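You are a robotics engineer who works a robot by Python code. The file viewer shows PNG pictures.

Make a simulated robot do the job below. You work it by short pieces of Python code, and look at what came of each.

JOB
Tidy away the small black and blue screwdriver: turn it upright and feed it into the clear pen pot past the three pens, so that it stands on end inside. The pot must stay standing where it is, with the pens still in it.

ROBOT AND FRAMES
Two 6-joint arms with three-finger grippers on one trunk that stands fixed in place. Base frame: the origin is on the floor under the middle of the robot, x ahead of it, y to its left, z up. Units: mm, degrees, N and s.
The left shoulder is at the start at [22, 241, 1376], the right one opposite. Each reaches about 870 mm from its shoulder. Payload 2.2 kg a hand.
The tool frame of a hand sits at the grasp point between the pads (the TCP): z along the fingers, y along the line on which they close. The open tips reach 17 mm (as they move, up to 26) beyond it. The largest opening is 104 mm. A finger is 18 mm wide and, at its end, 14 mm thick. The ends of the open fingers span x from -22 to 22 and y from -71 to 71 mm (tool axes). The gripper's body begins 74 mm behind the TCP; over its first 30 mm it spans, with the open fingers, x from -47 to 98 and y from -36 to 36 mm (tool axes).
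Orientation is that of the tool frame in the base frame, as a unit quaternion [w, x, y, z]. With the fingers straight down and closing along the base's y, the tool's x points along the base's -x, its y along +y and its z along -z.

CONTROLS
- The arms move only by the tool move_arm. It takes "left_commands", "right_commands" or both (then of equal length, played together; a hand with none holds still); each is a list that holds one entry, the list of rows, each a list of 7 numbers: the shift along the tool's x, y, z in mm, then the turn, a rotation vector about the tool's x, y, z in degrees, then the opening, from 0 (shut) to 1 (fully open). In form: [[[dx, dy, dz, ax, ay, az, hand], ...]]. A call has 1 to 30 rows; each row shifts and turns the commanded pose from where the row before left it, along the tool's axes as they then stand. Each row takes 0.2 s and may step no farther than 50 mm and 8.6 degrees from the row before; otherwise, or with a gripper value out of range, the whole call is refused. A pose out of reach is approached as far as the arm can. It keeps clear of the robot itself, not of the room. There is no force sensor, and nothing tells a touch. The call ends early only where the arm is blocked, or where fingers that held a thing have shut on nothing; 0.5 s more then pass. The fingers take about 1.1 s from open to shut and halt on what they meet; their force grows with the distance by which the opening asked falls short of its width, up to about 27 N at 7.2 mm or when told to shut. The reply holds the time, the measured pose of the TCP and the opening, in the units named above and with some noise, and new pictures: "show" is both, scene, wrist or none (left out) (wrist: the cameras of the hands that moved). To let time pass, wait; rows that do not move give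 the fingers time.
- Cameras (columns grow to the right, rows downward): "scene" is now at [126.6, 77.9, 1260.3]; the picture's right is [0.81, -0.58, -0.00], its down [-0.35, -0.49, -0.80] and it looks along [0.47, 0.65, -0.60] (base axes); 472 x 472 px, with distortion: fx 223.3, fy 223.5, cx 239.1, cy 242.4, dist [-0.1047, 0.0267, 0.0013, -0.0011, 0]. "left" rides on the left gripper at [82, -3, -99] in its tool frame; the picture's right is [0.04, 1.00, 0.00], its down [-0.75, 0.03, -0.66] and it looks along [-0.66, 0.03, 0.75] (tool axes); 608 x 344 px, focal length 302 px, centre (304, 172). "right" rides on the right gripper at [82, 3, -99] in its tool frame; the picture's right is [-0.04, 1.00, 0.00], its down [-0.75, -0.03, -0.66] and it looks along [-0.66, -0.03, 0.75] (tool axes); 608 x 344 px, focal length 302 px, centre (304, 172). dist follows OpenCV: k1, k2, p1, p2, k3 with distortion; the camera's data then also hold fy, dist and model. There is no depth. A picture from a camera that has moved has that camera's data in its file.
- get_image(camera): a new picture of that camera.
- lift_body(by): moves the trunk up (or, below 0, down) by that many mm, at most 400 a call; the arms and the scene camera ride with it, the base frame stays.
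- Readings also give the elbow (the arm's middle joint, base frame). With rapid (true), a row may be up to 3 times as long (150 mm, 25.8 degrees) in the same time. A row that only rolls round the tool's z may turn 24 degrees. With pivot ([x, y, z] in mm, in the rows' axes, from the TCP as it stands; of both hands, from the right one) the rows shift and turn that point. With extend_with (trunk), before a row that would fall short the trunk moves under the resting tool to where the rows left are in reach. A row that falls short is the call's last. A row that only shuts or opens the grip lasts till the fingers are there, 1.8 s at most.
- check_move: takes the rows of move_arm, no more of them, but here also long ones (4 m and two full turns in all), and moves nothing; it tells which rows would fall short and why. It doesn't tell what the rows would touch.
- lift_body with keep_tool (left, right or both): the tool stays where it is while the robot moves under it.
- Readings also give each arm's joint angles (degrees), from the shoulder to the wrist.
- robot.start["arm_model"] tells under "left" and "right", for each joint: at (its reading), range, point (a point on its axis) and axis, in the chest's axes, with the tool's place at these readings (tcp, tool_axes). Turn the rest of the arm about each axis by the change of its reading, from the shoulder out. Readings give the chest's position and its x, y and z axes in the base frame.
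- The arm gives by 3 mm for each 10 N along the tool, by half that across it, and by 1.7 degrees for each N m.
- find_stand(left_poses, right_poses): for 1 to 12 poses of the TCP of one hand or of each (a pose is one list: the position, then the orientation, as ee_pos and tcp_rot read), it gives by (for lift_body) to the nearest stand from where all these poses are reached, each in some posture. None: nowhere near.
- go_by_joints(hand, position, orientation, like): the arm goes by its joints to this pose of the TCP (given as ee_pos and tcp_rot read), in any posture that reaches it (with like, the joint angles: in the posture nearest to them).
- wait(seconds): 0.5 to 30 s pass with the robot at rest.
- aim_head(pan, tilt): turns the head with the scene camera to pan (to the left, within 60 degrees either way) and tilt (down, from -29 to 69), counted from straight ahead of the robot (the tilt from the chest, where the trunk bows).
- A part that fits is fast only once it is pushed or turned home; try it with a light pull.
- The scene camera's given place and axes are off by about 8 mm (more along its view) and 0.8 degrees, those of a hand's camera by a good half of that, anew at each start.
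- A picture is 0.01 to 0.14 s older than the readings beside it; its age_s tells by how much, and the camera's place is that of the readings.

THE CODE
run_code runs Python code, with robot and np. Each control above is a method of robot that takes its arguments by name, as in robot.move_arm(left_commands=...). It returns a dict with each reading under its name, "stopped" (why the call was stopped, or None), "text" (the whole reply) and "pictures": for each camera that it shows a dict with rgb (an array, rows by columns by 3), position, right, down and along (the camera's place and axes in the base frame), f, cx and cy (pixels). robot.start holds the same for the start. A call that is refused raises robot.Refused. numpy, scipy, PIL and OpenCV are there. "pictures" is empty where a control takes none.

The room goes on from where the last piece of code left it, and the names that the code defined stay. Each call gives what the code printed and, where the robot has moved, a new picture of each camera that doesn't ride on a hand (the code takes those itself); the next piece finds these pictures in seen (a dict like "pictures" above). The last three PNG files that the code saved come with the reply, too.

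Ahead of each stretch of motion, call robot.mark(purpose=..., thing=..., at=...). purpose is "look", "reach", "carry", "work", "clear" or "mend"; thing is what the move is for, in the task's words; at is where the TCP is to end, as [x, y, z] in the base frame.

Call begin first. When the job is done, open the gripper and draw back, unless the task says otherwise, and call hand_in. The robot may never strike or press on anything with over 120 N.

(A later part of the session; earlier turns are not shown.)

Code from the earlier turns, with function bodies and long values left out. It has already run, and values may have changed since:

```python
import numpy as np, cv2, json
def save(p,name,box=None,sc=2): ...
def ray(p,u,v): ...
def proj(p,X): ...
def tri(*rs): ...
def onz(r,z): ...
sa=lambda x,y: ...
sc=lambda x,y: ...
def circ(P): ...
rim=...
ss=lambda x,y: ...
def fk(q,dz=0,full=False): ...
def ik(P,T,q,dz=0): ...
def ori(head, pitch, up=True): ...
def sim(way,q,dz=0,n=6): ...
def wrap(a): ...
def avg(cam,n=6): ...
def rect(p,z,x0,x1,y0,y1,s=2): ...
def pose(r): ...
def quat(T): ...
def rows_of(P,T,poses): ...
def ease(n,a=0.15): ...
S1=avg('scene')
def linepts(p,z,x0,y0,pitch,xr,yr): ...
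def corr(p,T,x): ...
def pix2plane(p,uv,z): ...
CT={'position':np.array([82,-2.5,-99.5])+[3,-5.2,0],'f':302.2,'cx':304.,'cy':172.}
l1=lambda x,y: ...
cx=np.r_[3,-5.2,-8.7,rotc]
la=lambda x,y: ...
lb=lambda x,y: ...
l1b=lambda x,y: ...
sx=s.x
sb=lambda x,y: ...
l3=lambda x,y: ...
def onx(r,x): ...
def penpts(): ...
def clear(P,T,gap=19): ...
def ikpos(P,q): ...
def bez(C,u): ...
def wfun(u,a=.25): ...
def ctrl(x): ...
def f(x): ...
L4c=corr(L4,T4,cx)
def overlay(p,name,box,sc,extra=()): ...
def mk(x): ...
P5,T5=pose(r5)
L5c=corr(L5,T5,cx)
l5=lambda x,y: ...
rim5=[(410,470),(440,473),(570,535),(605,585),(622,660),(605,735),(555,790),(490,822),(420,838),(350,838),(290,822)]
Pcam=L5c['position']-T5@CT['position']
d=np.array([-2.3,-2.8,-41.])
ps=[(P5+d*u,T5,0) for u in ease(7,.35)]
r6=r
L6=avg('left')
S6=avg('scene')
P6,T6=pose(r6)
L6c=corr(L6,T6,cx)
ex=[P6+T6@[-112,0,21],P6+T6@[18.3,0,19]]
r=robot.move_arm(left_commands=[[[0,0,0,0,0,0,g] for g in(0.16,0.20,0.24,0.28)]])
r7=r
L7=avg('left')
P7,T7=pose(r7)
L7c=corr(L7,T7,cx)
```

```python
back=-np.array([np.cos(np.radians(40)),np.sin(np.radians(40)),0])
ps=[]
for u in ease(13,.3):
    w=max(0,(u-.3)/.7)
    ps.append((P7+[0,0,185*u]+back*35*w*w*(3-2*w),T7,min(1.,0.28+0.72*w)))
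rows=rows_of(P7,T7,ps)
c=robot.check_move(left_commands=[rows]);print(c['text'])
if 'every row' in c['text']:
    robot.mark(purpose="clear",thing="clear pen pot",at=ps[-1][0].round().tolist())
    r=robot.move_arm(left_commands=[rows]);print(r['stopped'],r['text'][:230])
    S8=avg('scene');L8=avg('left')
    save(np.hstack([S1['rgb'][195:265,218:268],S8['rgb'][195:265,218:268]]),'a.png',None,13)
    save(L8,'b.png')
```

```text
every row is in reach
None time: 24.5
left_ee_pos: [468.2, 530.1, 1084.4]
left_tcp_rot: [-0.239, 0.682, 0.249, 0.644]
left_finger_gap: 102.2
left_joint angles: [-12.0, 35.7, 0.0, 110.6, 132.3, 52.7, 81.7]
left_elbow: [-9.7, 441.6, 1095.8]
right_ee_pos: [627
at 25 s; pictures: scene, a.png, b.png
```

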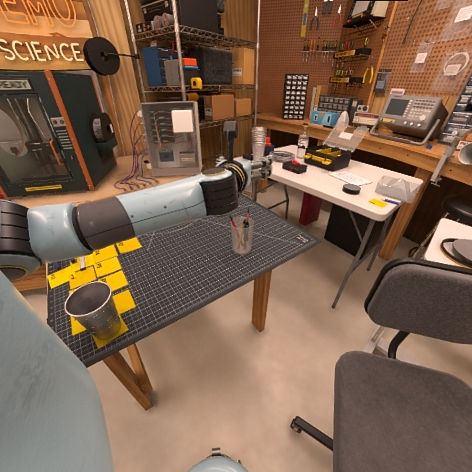

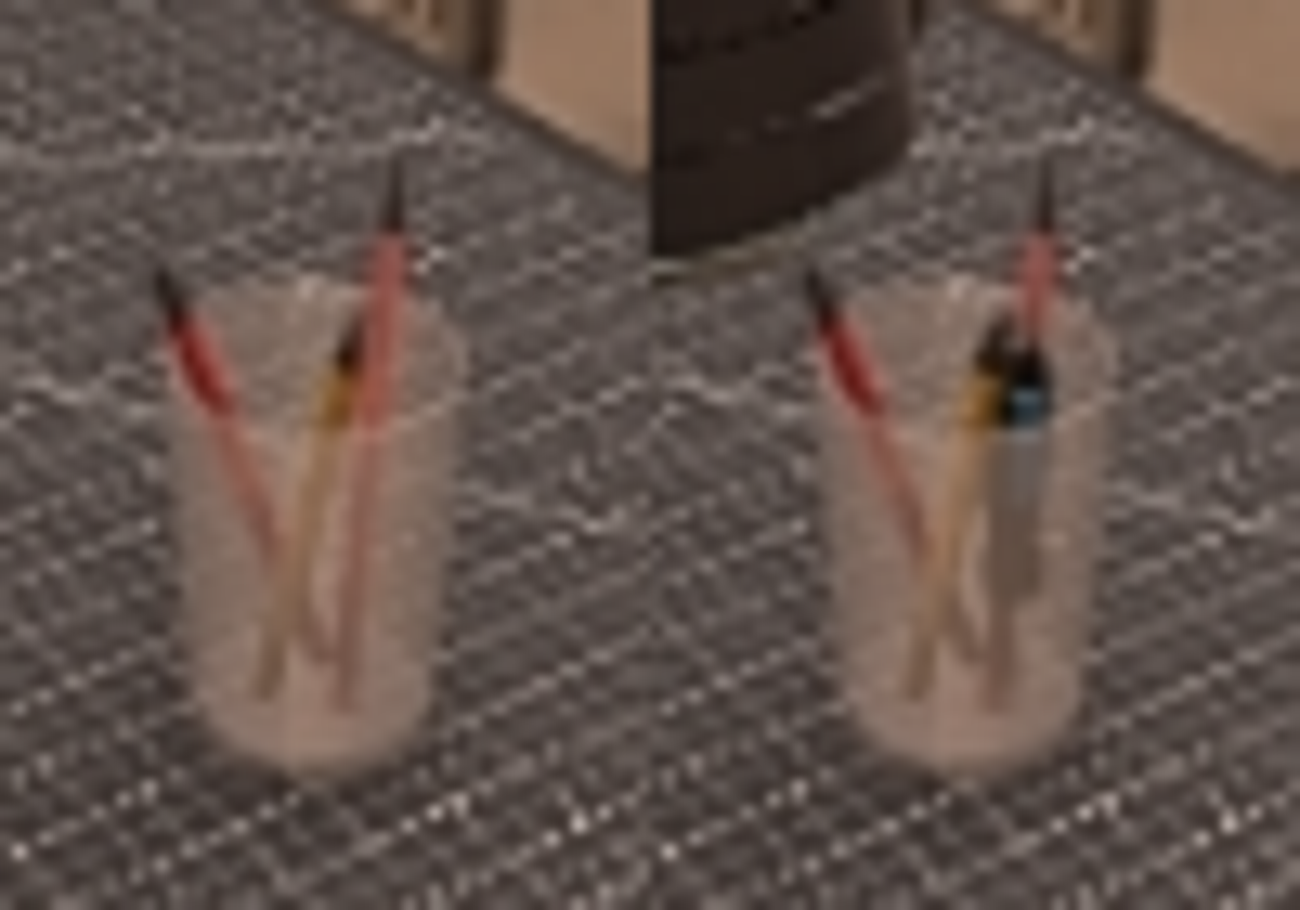

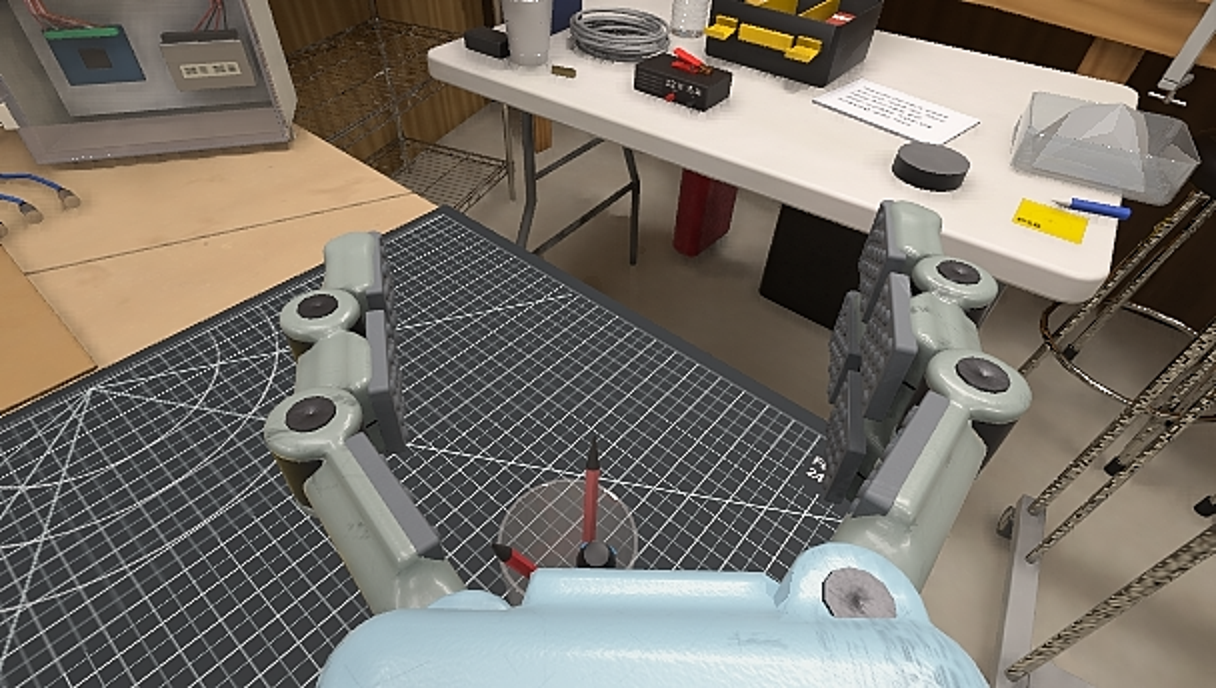

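Request:
hand_in()

```text
Handed in.
```

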